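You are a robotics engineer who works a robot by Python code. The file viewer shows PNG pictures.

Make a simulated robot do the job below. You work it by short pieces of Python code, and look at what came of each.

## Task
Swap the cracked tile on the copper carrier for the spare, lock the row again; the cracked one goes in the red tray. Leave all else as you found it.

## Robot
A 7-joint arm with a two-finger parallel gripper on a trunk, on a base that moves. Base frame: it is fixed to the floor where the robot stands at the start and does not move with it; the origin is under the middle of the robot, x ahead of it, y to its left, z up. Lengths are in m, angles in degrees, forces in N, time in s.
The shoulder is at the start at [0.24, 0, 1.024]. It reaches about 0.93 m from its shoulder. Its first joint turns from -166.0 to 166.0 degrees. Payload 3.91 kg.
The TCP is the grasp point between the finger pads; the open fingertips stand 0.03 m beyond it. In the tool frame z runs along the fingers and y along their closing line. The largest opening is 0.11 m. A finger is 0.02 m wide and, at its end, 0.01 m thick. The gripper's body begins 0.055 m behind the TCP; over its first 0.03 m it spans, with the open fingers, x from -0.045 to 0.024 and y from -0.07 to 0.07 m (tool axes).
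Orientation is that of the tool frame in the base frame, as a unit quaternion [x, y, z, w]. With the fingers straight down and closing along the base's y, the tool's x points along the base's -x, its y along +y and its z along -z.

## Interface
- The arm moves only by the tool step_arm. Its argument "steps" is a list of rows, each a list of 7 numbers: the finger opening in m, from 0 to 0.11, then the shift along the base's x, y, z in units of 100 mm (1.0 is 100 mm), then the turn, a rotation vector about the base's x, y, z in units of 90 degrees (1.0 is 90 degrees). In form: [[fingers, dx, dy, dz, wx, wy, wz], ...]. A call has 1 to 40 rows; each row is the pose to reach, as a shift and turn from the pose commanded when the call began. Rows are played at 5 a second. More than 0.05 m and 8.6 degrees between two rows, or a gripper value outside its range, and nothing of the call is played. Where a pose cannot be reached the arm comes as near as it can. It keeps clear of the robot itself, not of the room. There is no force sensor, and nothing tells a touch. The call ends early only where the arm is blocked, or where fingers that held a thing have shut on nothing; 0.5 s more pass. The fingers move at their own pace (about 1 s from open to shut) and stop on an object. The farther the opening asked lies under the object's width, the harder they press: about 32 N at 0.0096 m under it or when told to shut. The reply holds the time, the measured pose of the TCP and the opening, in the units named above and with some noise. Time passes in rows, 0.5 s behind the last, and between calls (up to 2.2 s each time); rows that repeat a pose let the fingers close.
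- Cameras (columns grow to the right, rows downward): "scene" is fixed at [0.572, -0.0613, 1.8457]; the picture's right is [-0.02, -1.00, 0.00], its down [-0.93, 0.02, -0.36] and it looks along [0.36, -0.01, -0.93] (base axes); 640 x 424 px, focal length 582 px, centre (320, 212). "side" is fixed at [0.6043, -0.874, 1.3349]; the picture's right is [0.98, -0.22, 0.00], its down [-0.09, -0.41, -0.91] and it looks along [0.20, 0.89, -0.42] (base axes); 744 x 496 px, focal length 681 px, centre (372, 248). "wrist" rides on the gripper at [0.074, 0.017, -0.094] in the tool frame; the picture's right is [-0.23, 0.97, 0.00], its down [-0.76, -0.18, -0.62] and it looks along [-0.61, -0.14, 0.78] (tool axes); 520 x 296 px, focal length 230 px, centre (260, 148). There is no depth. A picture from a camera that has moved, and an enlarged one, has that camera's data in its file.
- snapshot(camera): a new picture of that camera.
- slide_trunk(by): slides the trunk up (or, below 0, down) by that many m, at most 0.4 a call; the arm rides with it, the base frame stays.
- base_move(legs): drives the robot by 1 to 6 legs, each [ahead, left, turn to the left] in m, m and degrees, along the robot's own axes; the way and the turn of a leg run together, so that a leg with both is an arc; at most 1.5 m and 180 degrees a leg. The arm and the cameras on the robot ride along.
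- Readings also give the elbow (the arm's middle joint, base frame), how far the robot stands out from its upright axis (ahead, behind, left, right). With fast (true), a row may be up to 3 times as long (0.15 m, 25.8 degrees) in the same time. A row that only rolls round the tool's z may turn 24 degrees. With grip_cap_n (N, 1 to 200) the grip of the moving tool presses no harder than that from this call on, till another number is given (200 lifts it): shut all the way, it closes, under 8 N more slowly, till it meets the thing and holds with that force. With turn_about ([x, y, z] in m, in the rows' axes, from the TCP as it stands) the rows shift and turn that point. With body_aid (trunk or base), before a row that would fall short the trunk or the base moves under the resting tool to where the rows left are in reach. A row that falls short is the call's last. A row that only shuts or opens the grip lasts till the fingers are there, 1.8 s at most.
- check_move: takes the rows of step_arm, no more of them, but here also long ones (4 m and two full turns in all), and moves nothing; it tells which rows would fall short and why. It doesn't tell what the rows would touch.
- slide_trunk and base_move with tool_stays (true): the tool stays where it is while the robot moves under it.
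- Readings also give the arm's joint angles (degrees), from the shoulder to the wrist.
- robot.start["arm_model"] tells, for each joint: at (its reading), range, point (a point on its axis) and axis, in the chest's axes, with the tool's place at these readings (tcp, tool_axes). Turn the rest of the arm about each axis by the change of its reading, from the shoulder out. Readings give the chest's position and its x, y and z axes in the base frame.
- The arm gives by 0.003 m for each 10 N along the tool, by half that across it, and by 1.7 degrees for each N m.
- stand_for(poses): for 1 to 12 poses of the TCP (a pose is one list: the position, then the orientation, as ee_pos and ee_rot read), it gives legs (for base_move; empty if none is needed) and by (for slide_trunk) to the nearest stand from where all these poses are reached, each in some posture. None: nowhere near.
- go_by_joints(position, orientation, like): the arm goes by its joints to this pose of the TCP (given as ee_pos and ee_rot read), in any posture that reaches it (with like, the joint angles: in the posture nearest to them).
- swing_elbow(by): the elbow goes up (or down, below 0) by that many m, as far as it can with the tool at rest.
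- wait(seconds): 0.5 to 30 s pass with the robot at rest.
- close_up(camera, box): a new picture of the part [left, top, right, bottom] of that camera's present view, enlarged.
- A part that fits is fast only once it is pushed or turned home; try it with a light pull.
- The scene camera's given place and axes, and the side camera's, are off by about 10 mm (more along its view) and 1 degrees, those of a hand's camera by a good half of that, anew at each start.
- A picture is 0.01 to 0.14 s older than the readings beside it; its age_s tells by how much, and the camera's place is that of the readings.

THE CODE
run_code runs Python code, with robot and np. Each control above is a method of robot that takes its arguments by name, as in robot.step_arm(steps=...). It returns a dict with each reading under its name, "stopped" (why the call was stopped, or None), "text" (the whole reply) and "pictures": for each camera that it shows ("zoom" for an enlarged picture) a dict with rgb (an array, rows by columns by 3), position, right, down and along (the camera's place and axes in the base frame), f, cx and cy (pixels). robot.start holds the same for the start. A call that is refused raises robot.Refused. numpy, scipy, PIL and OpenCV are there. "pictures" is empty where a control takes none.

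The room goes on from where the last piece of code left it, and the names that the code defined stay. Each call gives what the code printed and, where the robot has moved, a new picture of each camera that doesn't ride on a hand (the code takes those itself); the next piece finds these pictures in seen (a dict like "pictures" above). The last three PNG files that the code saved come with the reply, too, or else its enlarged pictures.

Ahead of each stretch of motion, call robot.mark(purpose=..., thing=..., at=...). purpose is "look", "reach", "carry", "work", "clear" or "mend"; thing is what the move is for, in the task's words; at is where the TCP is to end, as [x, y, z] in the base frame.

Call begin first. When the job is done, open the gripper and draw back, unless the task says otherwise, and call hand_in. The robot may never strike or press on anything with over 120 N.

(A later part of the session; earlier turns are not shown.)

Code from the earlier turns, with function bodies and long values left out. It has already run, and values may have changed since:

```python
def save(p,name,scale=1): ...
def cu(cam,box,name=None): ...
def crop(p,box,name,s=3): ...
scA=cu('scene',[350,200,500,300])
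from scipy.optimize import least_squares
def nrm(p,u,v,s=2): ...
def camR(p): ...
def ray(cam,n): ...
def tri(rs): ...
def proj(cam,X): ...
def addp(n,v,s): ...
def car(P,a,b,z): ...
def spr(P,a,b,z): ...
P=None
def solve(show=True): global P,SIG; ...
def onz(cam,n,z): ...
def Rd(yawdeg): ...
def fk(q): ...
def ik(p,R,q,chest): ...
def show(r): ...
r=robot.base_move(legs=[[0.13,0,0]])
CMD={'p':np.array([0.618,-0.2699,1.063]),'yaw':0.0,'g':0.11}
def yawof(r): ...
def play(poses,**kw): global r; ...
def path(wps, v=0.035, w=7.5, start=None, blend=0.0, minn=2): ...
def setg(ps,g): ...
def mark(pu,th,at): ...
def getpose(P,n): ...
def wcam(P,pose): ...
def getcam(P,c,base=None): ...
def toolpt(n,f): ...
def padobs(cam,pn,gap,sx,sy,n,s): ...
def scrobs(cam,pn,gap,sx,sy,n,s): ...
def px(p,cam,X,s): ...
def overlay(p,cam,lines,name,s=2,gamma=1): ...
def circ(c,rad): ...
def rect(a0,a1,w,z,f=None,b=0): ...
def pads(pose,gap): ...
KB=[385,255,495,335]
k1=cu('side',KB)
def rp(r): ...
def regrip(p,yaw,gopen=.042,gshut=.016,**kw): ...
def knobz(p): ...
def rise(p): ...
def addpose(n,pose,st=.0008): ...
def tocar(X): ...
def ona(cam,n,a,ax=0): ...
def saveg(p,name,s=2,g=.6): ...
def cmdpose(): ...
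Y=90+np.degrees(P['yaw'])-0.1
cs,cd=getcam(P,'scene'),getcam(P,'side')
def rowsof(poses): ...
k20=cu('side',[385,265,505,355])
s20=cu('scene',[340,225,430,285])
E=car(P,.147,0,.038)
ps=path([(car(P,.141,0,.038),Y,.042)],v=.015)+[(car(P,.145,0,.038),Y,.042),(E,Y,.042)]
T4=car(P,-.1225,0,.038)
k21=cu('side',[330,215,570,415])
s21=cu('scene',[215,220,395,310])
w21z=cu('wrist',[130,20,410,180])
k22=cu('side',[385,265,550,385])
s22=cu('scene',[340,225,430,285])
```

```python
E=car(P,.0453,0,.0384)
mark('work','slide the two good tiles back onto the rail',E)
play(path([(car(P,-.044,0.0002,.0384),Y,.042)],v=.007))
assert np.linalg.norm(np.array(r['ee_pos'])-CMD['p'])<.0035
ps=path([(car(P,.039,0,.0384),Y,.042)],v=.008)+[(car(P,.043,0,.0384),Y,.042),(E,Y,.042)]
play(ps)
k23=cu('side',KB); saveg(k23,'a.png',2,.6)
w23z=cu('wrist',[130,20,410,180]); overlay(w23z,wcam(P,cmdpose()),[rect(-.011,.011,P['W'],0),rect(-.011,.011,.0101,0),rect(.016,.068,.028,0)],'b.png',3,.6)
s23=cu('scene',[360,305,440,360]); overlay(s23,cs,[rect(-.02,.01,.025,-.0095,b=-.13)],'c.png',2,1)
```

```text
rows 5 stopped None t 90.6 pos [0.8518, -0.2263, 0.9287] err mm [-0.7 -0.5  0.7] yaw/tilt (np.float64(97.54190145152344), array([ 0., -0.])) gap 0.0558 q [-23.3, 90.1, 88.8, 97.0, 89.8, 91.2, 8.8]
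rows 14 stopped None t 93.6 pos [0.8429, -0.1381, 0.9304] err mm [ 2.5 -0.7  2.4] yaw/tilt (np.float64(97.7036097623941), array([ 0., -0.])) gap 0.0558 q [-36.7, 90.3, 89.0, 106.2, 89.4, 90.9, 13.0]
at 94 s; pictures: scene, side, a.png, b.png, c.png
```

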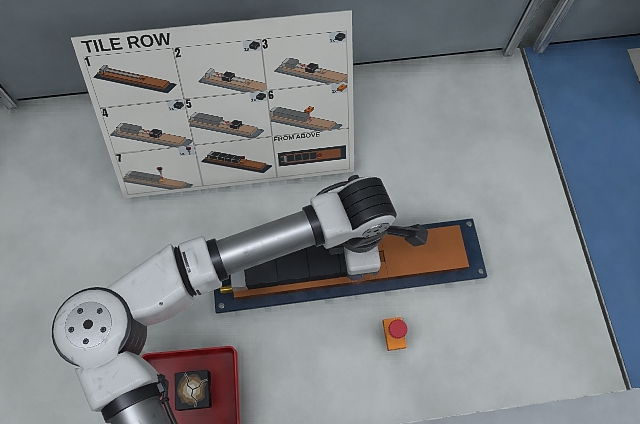

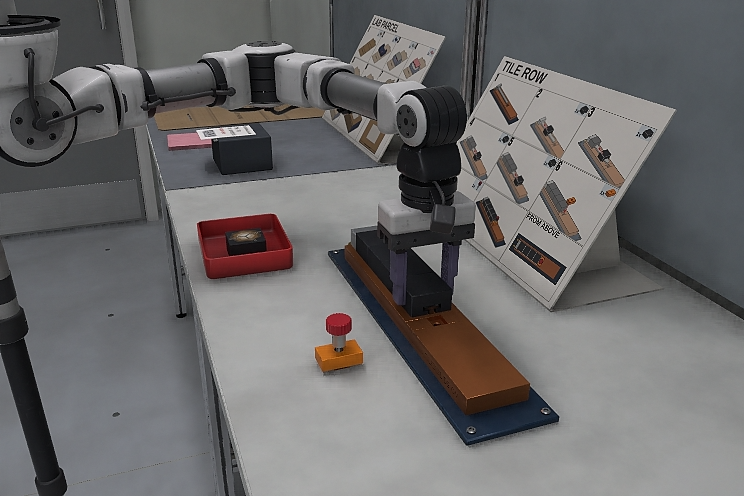

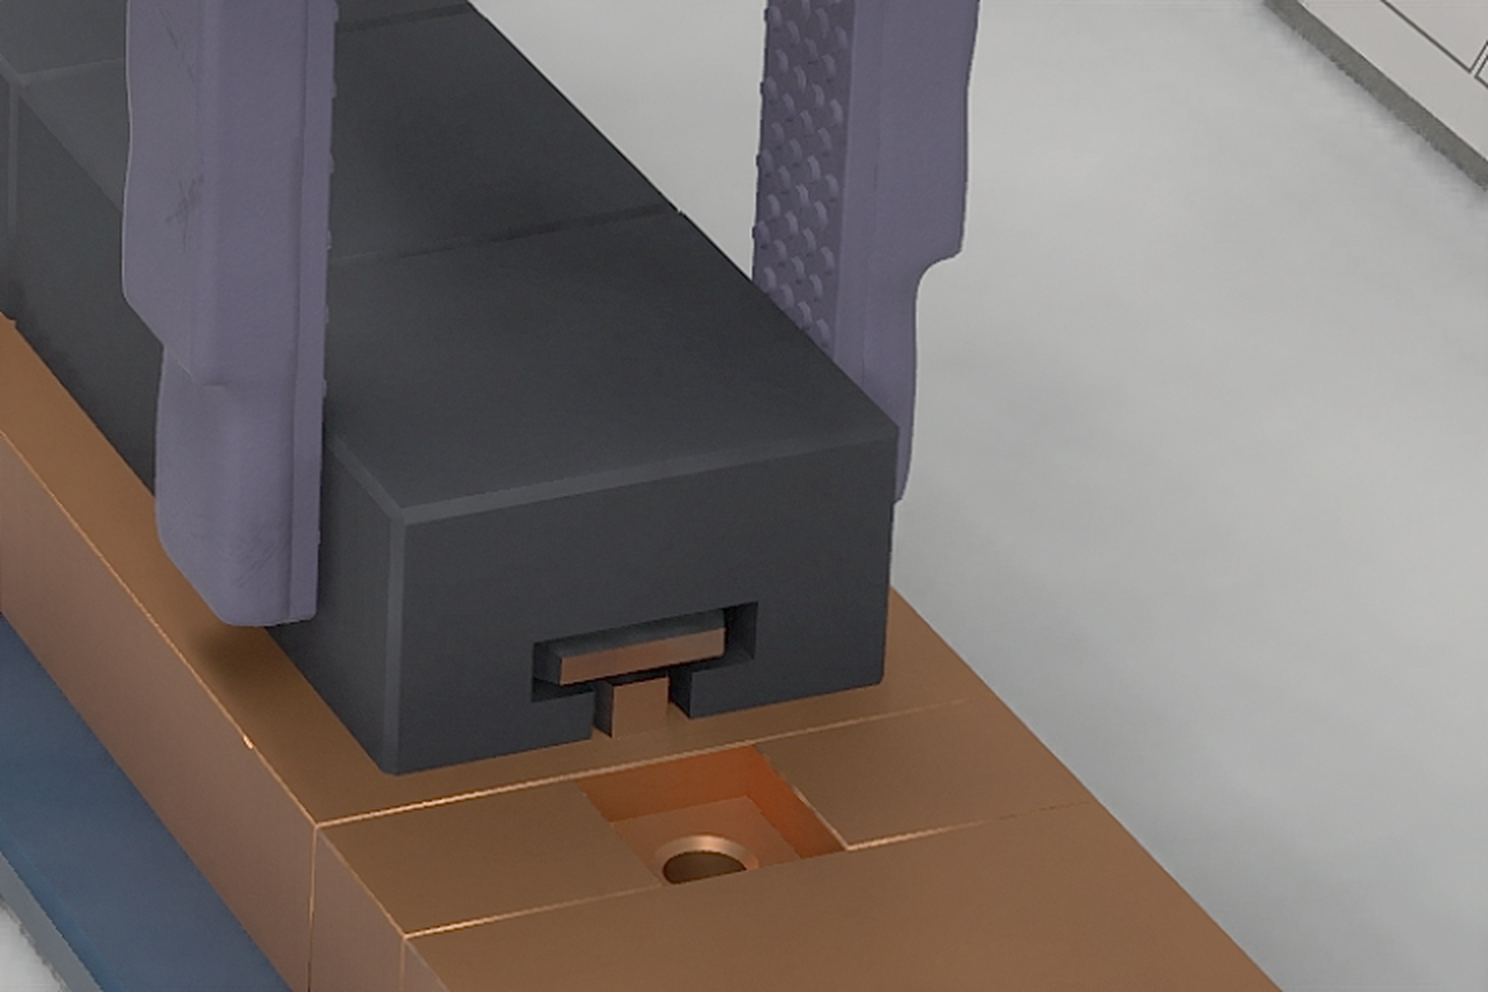

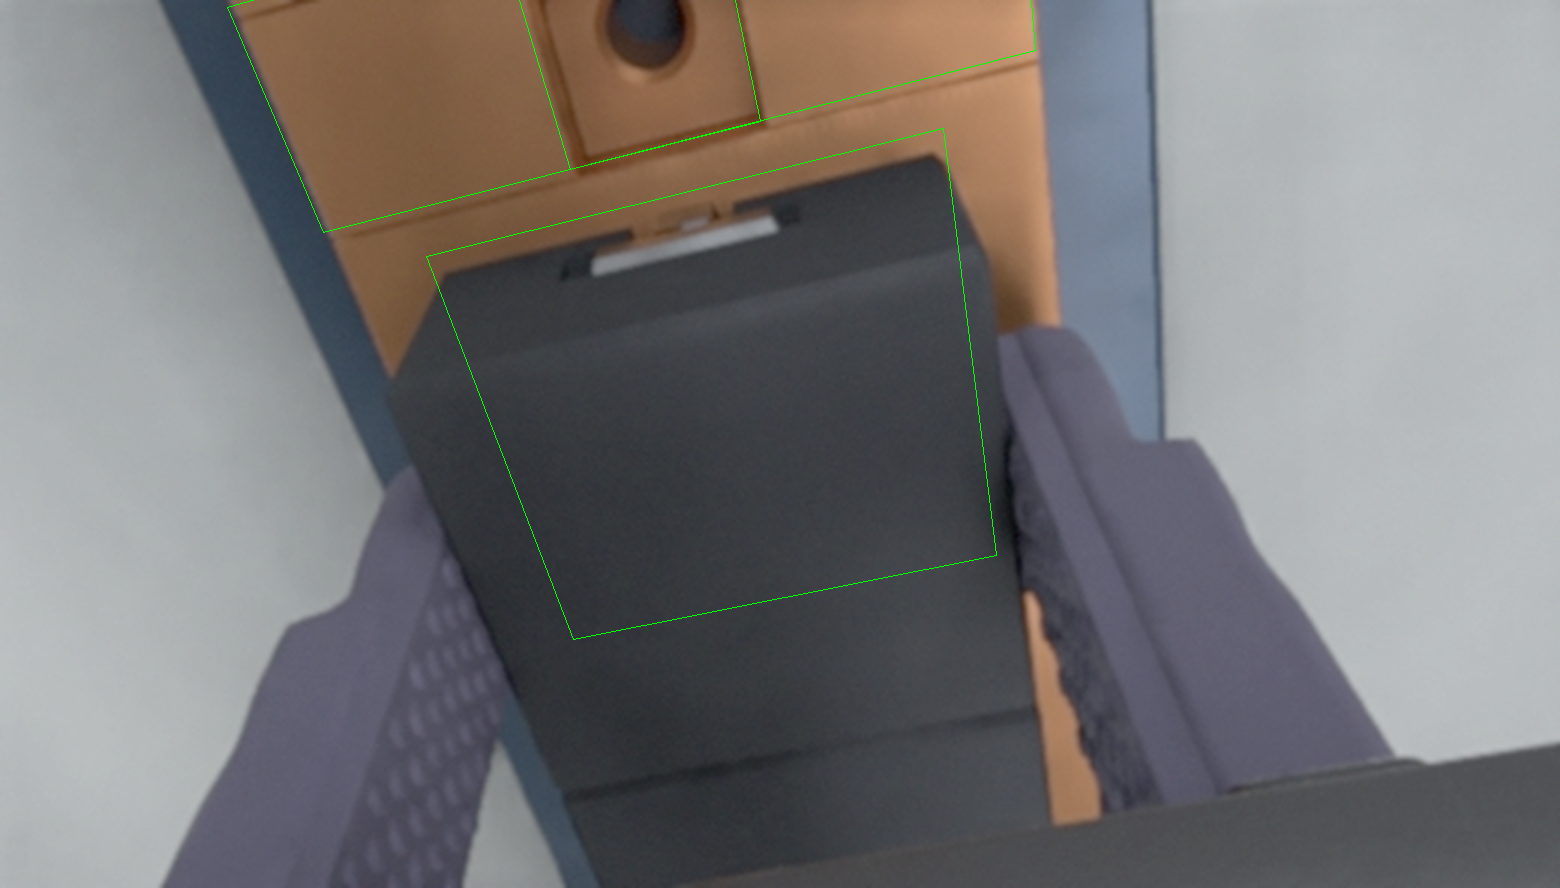

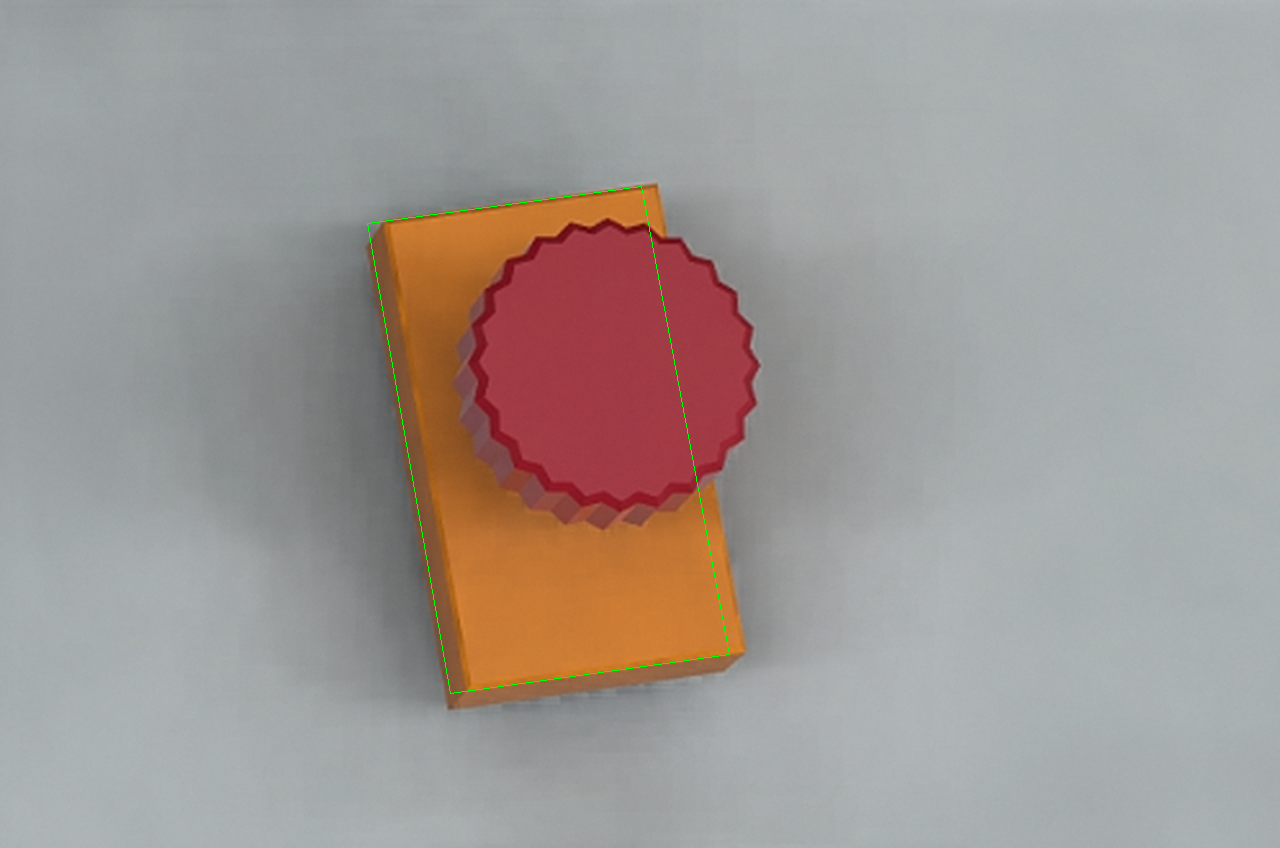

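```python
mark('clear','last good tile',car(P,.0453,0,.08))
play([(E,Y,.076)])
PG=car(P,-.0063,-.13,.0082)
mark('reach','orange lock block with its screw',PG)
ps=path([(car(P,.0453,0,.083),Y,.076),(car(P,-.0063,-.13,.083),Y,.076),(PG,Y,.076)],v=.028,blend=.5)
play(ps+[(PG,Y,.036)])
w24z=cu('wrist',[130,20,410,180])
assert .047<r['finger_gap']<.051
HB=car(P,-.002,0,.0335+.0145)
mark('carry','orange lock block into its pocket',car(P,0,0,.0335))
play(path([(car(P,-.0063,-.13,.068),Y,.036),(car(P,-.005,0,.068),Y,.036),(HB,Y,.036)],v=.024,blend=.6))
def blk(a,b,z): return [rect(a-.015,a+.015,.025,z,b=b),rect(a-.015,a+.015,.025,z+.0155,b=b)]
k25=cu('side',KB); overlay(k25,cd,blk(-.002,0,.0145),'a.png',2,.7)
w25z=cu('wrist',[130,20,410,180]); overlay(w25z,wcam(P,cmdpose()),[rect(-.011,.011,P['W'],0),rect(-.1,.011,P['W'],0)]+blk(-.002,0,.0145),'b.png',3,.7)
SB=[345,228,425,281]
s25=cu('scene',SB); overlay(s25,cs,blk(-.002,0,.0145),'c.png',2,.7)
```

```text
rows 1 stopped None t 94.4 pos [0.8421, -0.1363, 0.9281] err mm [1.7 1.1 0.1] yaw/tilt (np.float64(97.7036097623941), array([ 0., -0.])) gap 0.0756 q [-36.9, 90.2, 89.1, 106.3, 89.5, 90.9, 13.0]
rows 12 stopped None t 97.7 pos [0.7188, -0.206, 0.8959] err mm [ 0.4 -0.1 -1.9] yaw/tilt (np.float64(97.7036665425907), array([0.0754, 0.0863])) gap 0.049 q [-31.0, 88.6, 92.9, 123.5, 92.8, 88.4, -10.1]
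rows 11 stopped None t 100.4 pos [0.8468, -0.1843, 0.9378] err mm [ 0.1 -0.1  0.2] yaw/tilt (np.float64(97.7036097623941), array([ 0., -0.])) gap 0.0488 q [-29.6, 91.0, 88.1, 101.7, 88.6, 91.7, 10.4]
at 100 s; pictures: scene, side, a.png, b.png, c.png
```

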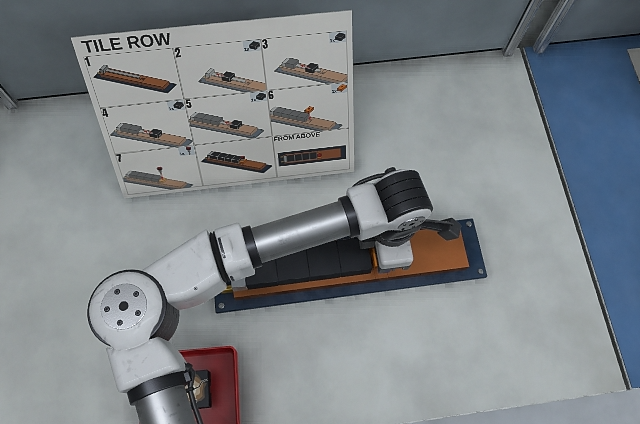

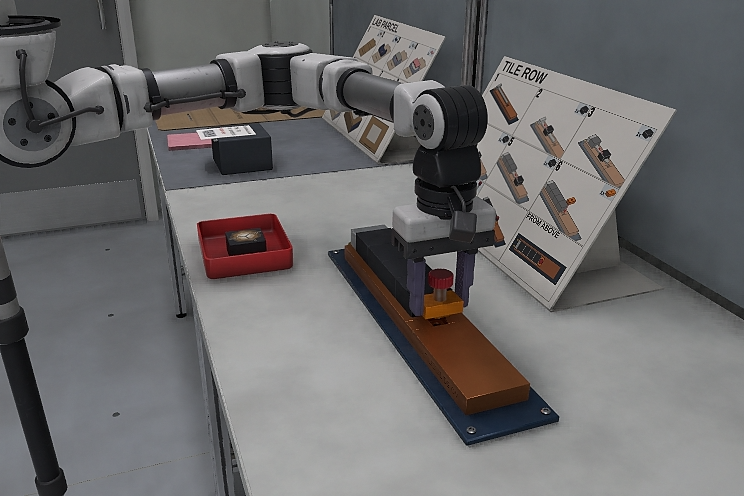

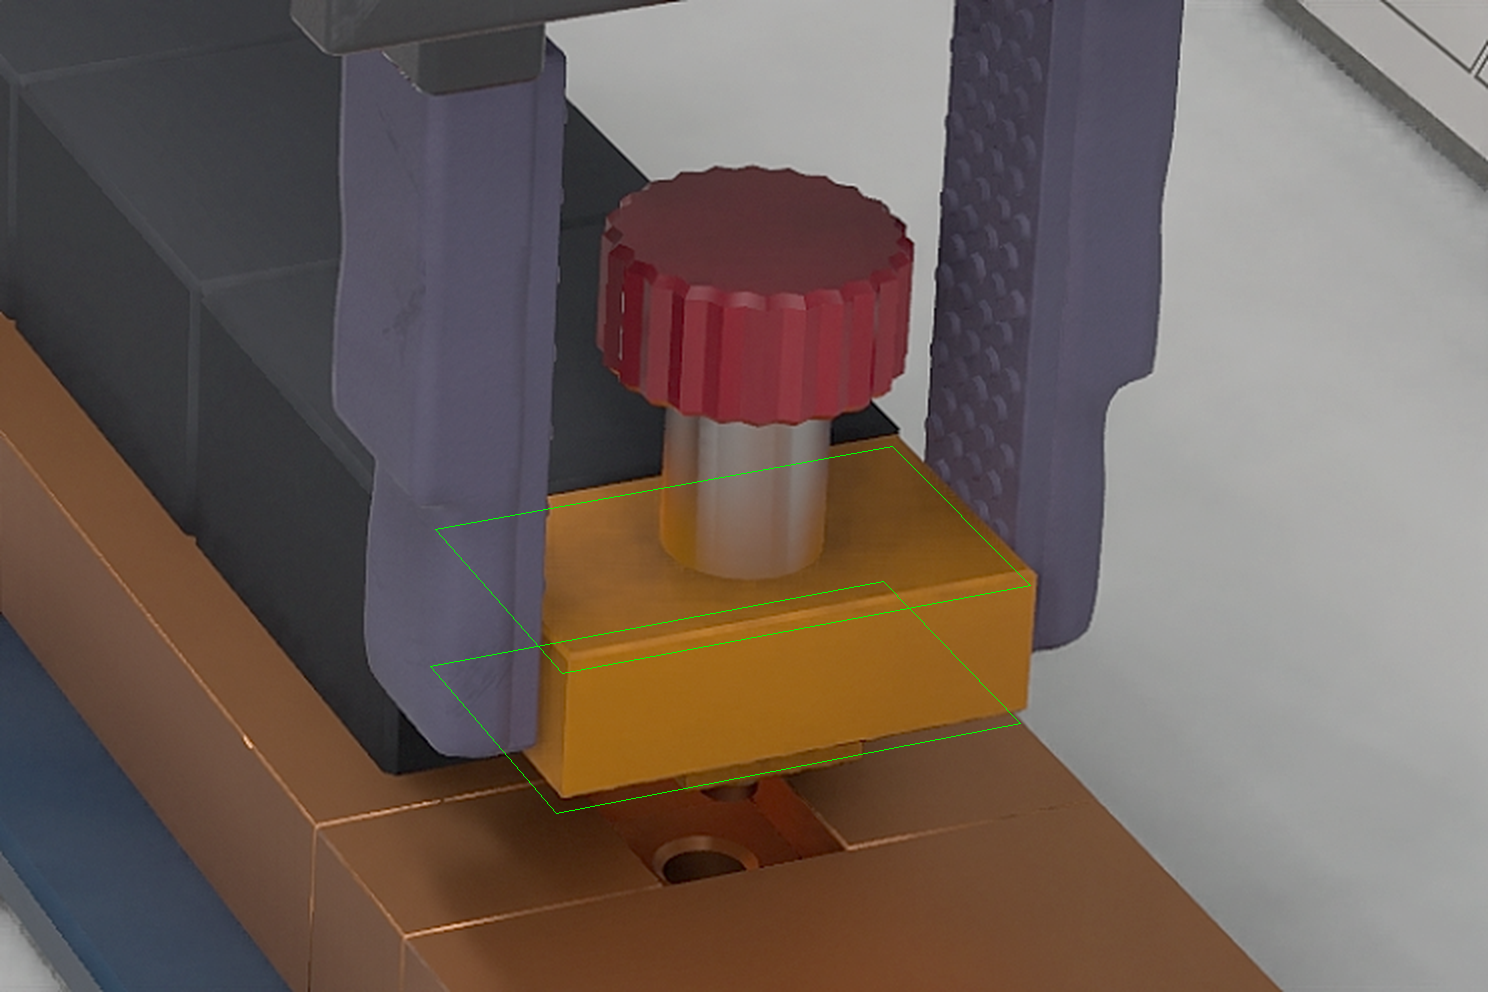

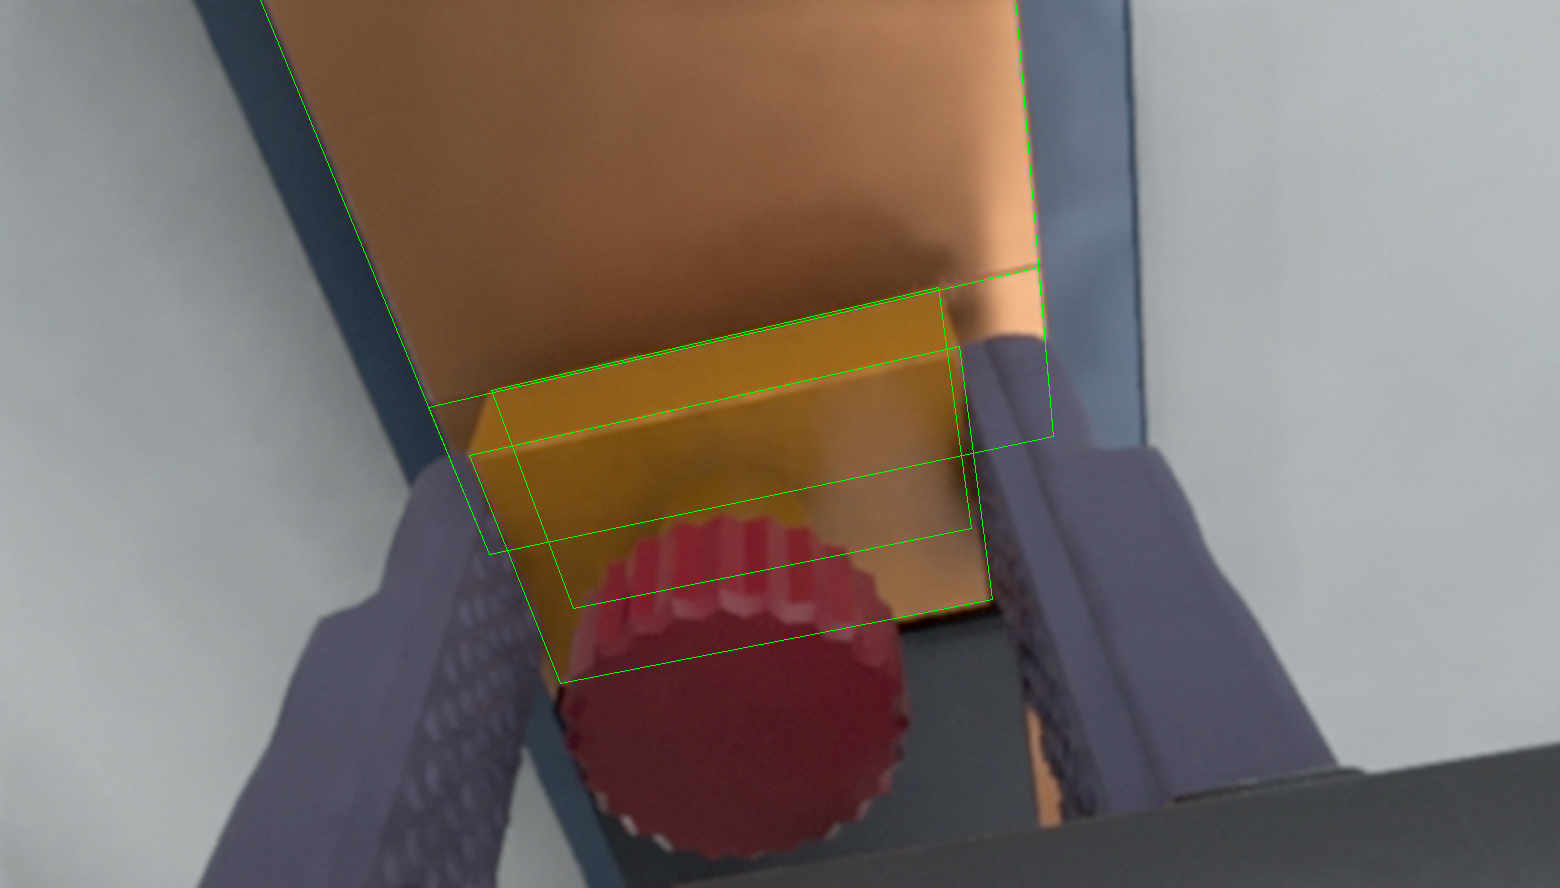

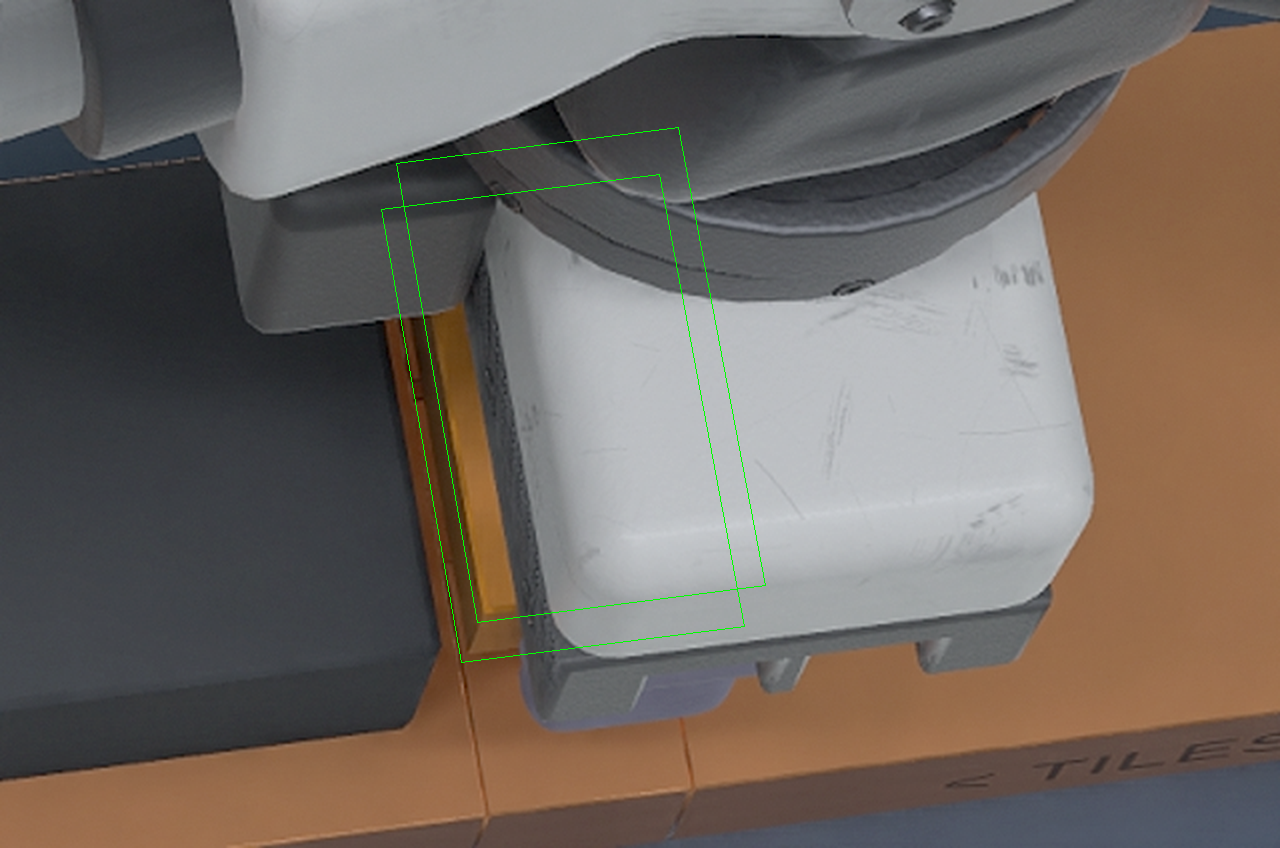

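```python
CORN={'tN':(-.015,-.025,.0155),'tF':(-.015,.025,.0155),'bN':(-.015,-.025,0),'bF':(-.015,.025,0),'tNL':(.015,-.025,.0155),'bNL':(.015,-.025,0)}
def fitblk(side,scene,kp,sp):
    def f(x):
        o=[]
        for k,uv in side.items(): o+=list(px(kp,cd,car(P,*(np.array(CORN[k])+x/1000)),2)-uv)
        for k,uv in scene.items(): o+=list(px(sp,cs,car(P,*(np.array(CORN[k])+x/1000)),2)-uv)
        return o
    o=least_squares(f,np.zeros(3)); return o.x,np.round(o.fun,1)
print(fitblk({'tN':(551,795),'tF':(1011,708),'bN':(545,929),'bF':(1003,838)},{'tN':(347,569),'tF':(302,330)},k1,scA))
print(fitblk({'tN':(567,661),'tF':(1035,574),'bN':(561,798),'bF':(1028,708)},{'bNL':(466,656),'tNL':(481,616)},k25,s25))
print(tocar(CMD['p']))
saveg(s25,'c.png',2,.7); crop(s25,(180,260,300,350),'c.png',8)
```

```text
(array([0.0318, 0.1427, 0.0065]), array([-1.9, -0.8,  2.3, -3.6, -1.9,  2.7,  0.8,  2. , -0.2, -0.4, -0.2, -1.3]))
(array([-2.2727,  0.3152, 16.1304]), array([ 0.1, -1.1,  0.9, -2.3, -0.1,  2. , -1.9,  1.8, -0.6, -0.4,  0.7, -0.6]))
[-0.002  0.     0.048]
at 100 s; pictures: c.png
```

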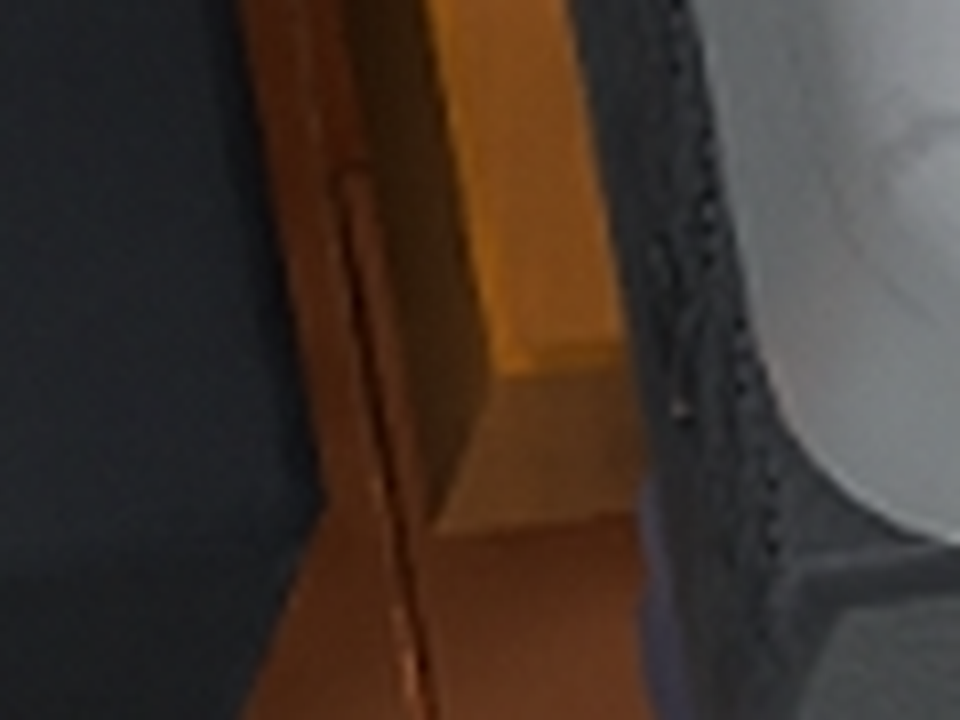

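```python
mark('carry','orange lock block into its pocket',car(P,0,0,.0319))
play([(car(P,-.0005,-.0002,.045),Y,.036),(car(P,.0001,-.0002,.041),Y,.036),(car(P,.0001,-.0002,.0386),Y,.036)])
k26=cu('side',KB); overlay(k26,cd,blk(0,0,.0067),'a.png',2,.7)
s26=cu('scene',SB); overlay(s26,cs,blk(0,0,.0067),'c.png',2,.7)
```

```text
rows 3 stopped None t 101.5 pos [0.8461, -0.1816, 0.928] err mm [-0.1  0.6 -0.2] yaw/tilt (np.float64(97.7036665425907), array([0.0754, 0.0863])) gap 0.0488 q [-30.1, 90.3, 89.0, 102.1, 89.5, 91.0, 10.4]
at 101 s; pictures: scene, side, a.png, c.png
```

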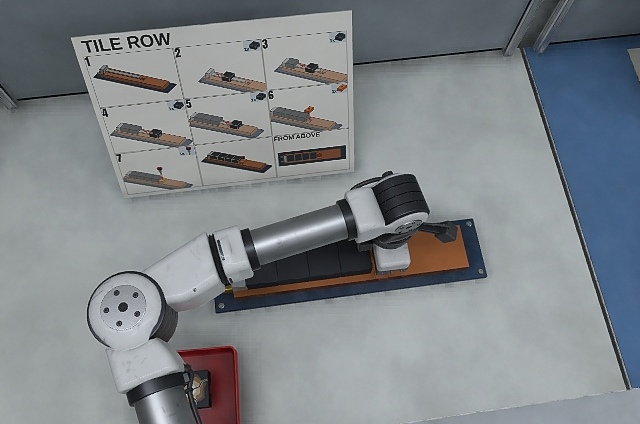

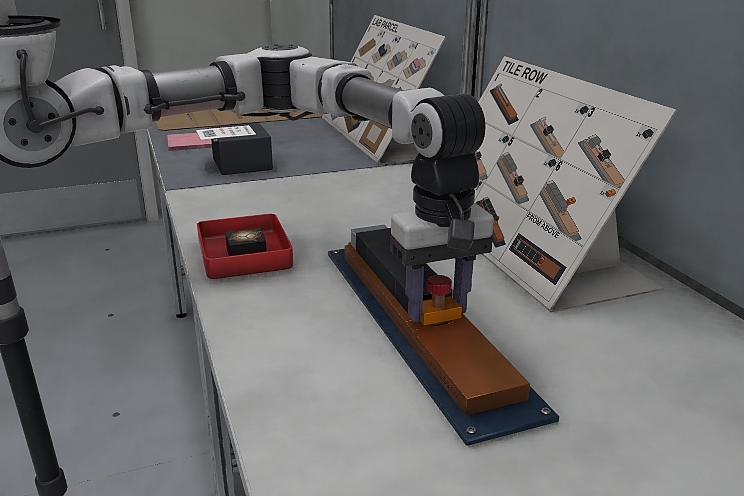

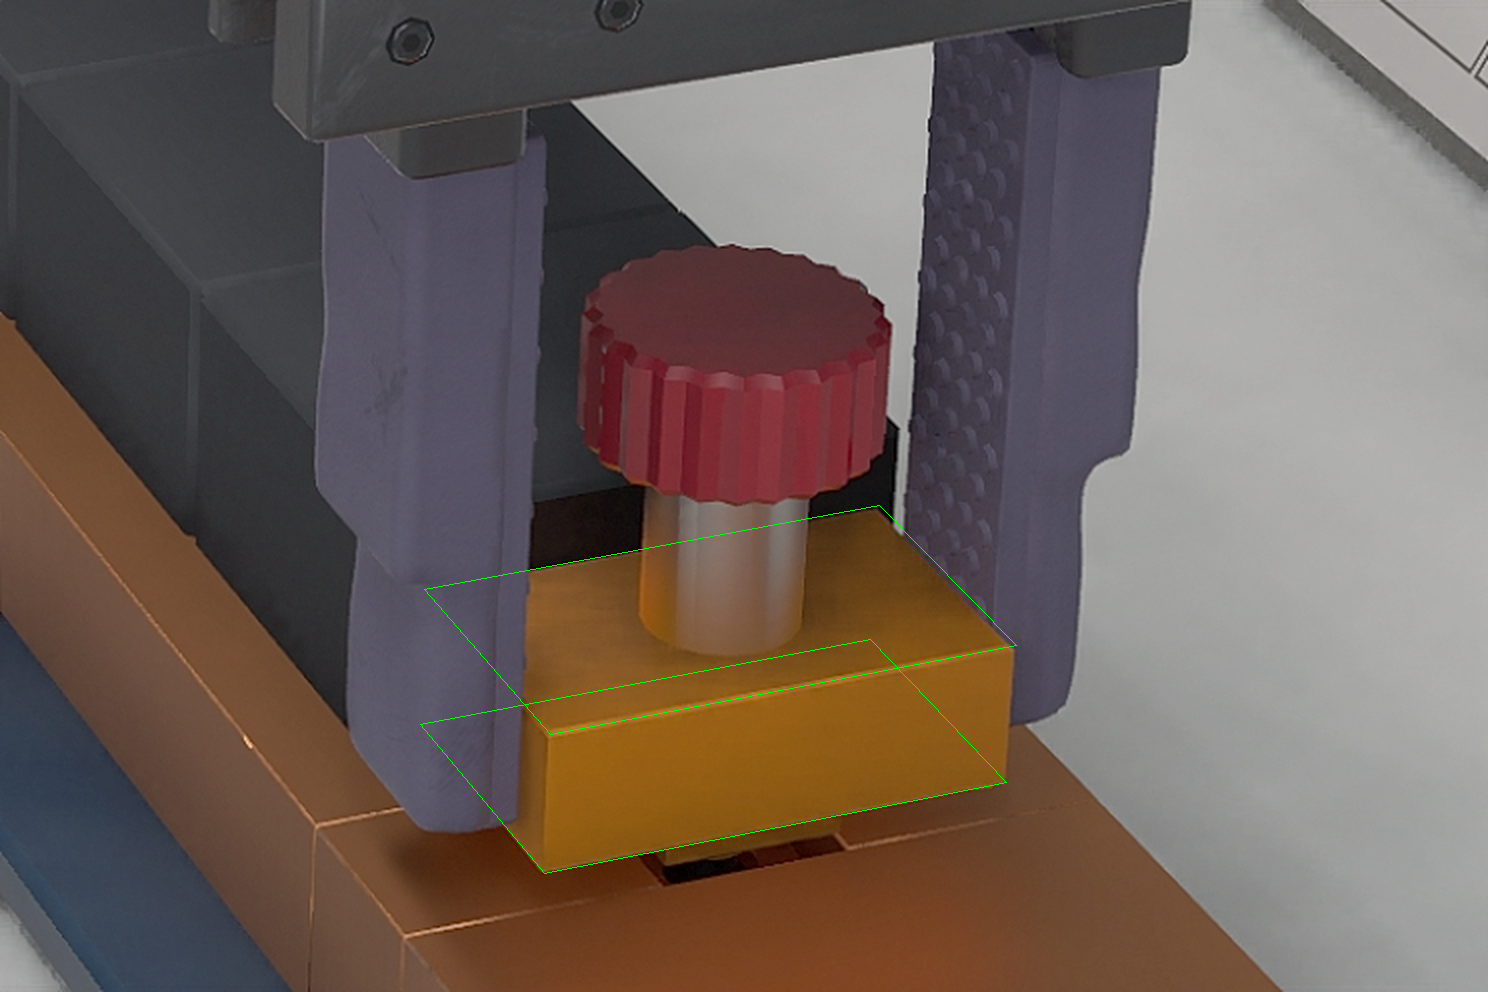

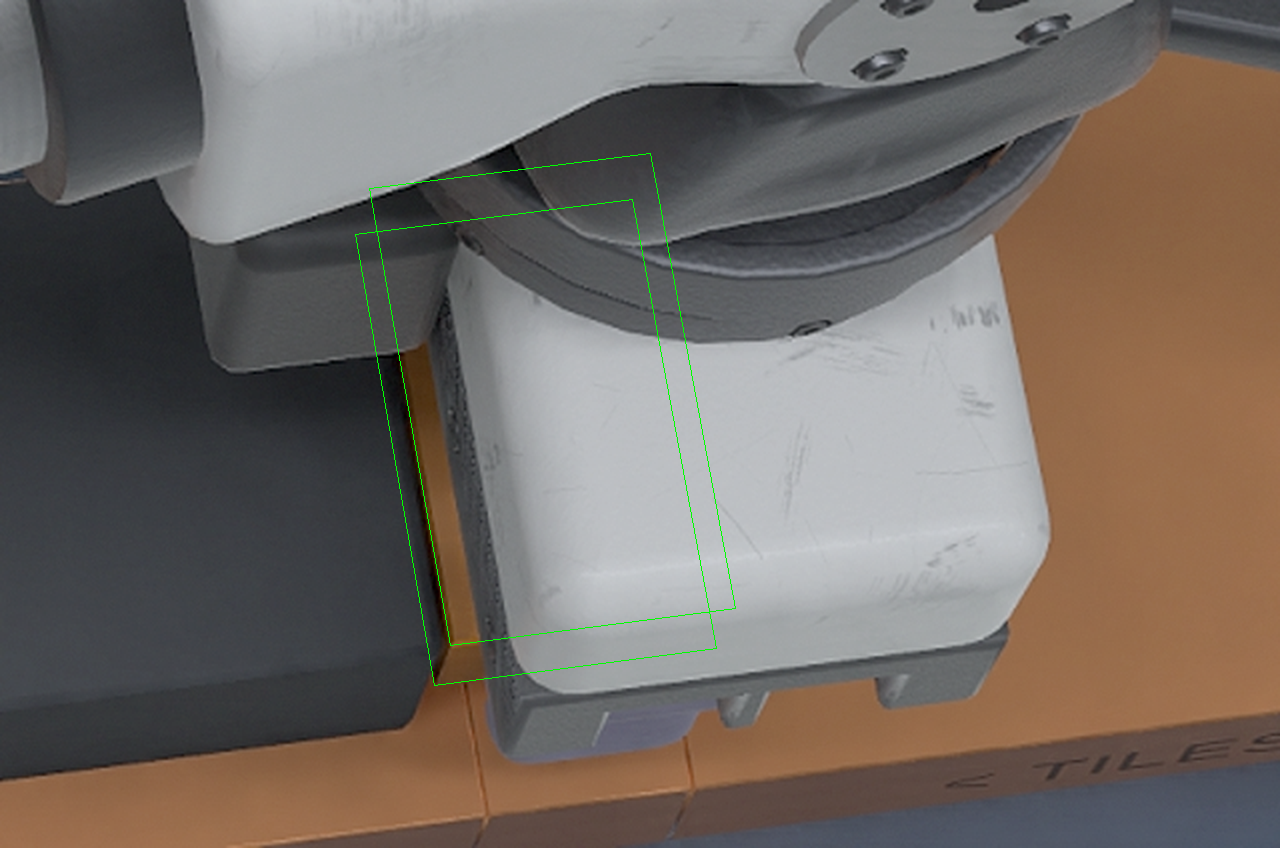

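```python
BH=car(P,.0001,-.0001,.031)
mark('work','press the orange lock block into its pocket',BH)
play([(car(P,.0001,-.0001,.036),Y,.036),(car(P,.0001,-.0001,.0333),Y,.036),(BH,Y,.036)])
k27=cu('side',KB); overlay(k27,cd,blk(0,0,0)+[circ(car(P,0,0,P['zK']+.005),.0147)],'a.png',2,.7); print(rise(k27))
w27z=cu('wrist',[130,20,410,180]); save(w27z,'b.png',2)
```

```text
rows 3 stopped None t 102.5 pos [0.8471, -0.1814, 0.9231] err mm [0.8 0.8 2.5] yaw/tilt (np.float64(97.5419582638524), array([0.0755, 0.0862])) gap 0.0488 q [-30.1, 89.9, 89.6, 102.1, 90.1, 90.5, 10.4]
[4.3011 5.0106]
at 103 s; pictures: scene, side, a.png, b.png
```

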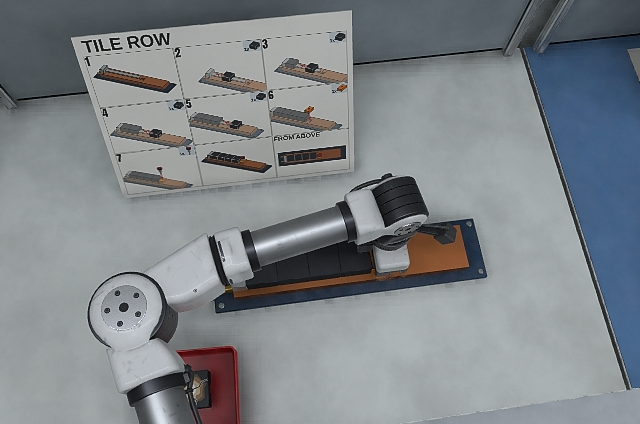

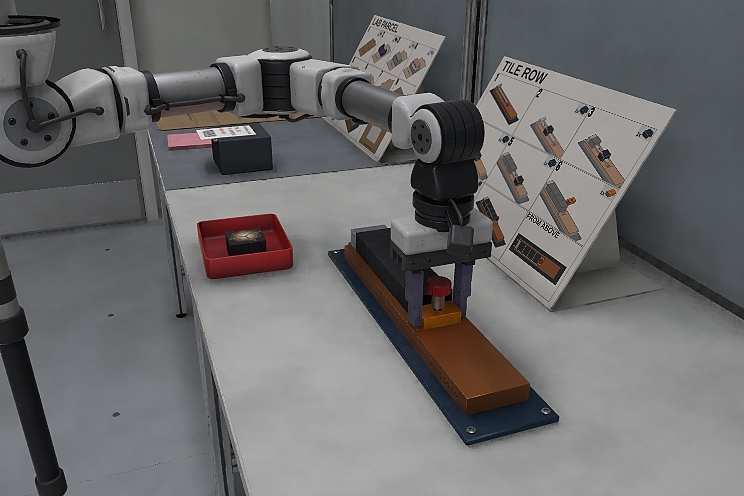

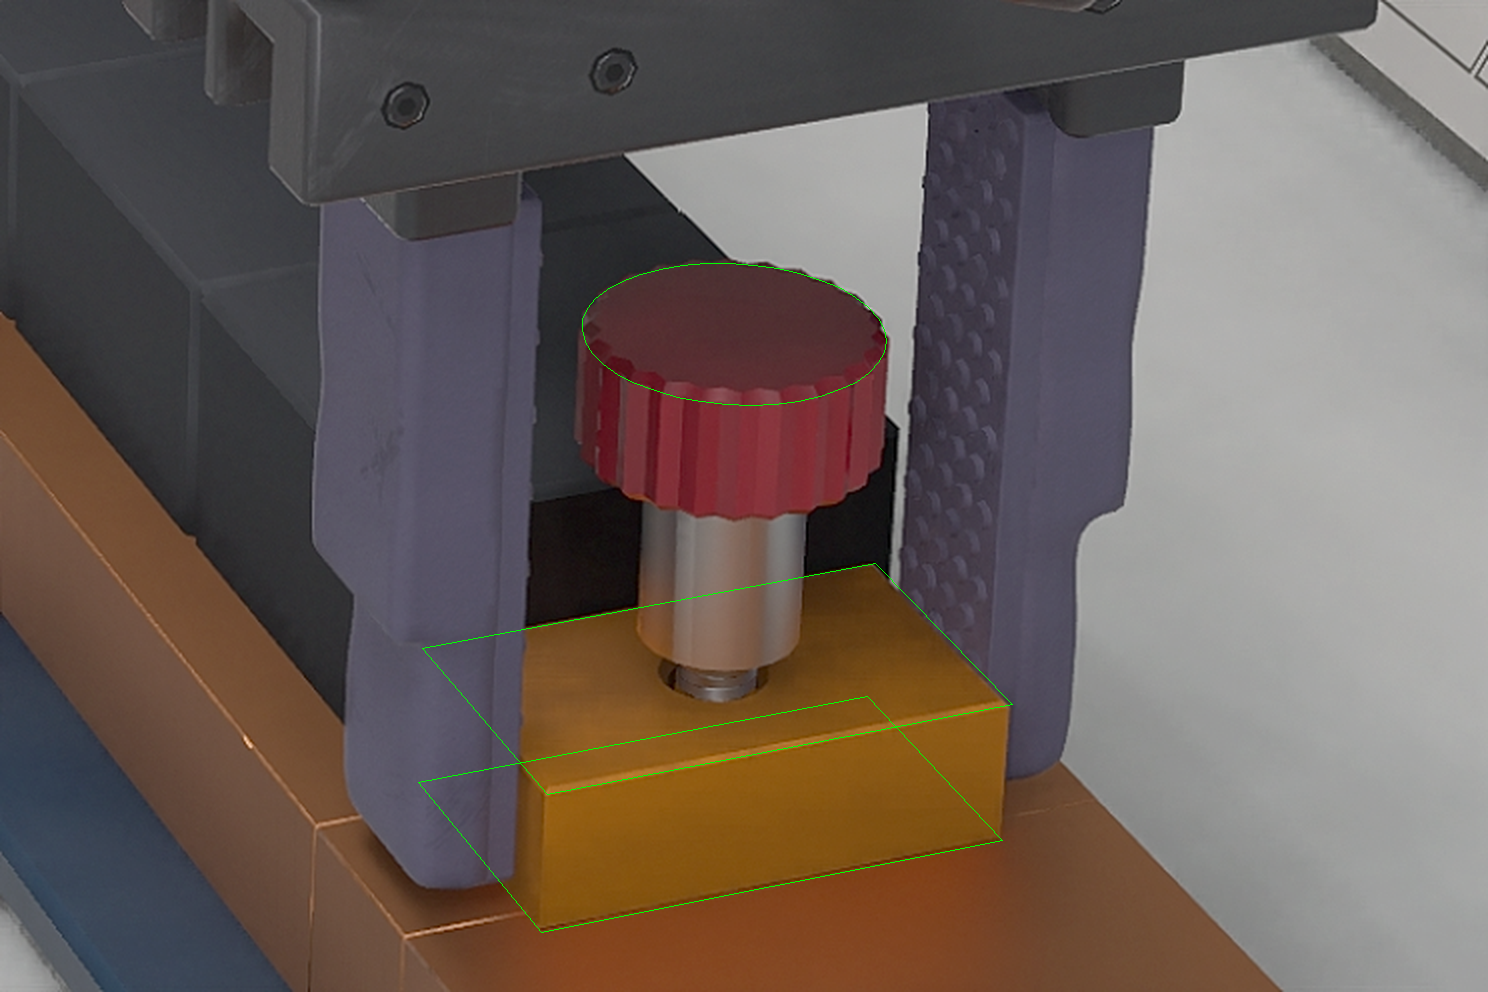

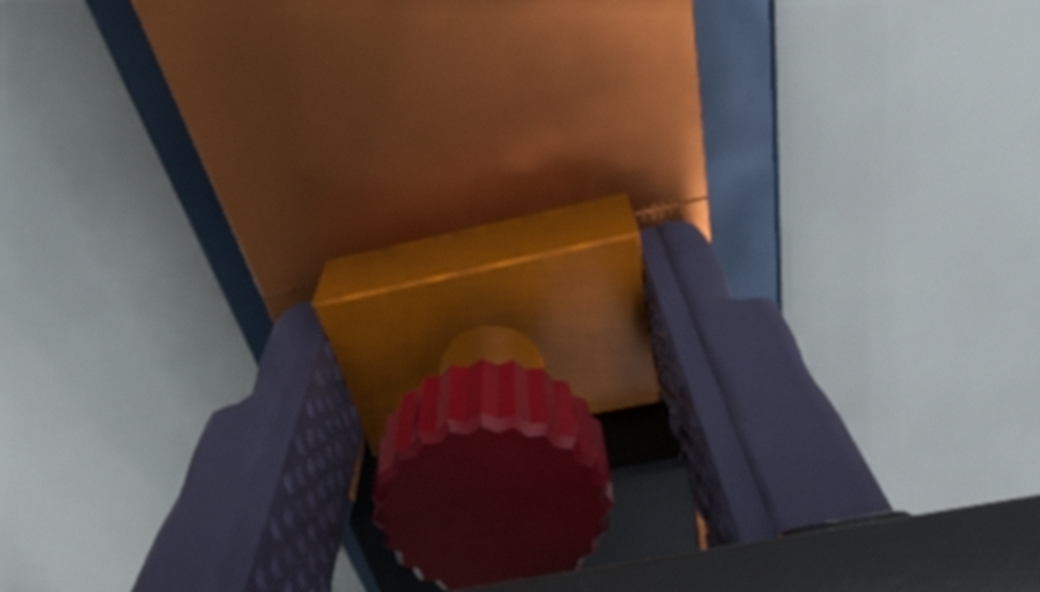

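```python
GK=lambda h: car(P,0,0,.0652+h)
mark('reach','red thumb screw',GK(.005))
play([(BH,Y,.062)]+path([(GK(.005),Y,.062)],v=.018)+[(GK(.005),Y,.016)])
k28=cu('side',KB); print(rise(k28))
mark('work','screw the red thumb screw in',GK(0))
play(path([(GK(.0036),-59,.016)],w=20))
k29=cu('side',KB); save(k29,'a.png',2); print(rise(k29))
w29z=cu('wrist',[130,20,410,180]); save(w29z,'b.png',2)
```

```text
rows 6 stopped None t 105.3 pos [0.8461, -0.1822, 0.9599] err mm [-0.3  0.   0.1] yaw/tilt (np.float64(97.54176110093464), array([ 0.0969, -0.2373])) gap 0.0281 q [-30.1, 92.6, 86.3, 102.0, 86.7, 92.8, 10.4]
[4.7224 4.9884]
rows 10 stopped None t 107.7 pos [0.8462, -0.1823, 0.9594] err mm [-0.2 -0.1  1. ] yaw/tilt (np.float64(-58.821590220160154), array([0.0563, 0.0998])) gap 0.0281 q [-29.8, 91.5, 85.1, 101.6, 87.4, 94.6, 166.8]
[4.3011 4.5894]
at 108 s; pictures: scene, side, a.png, b.png
```

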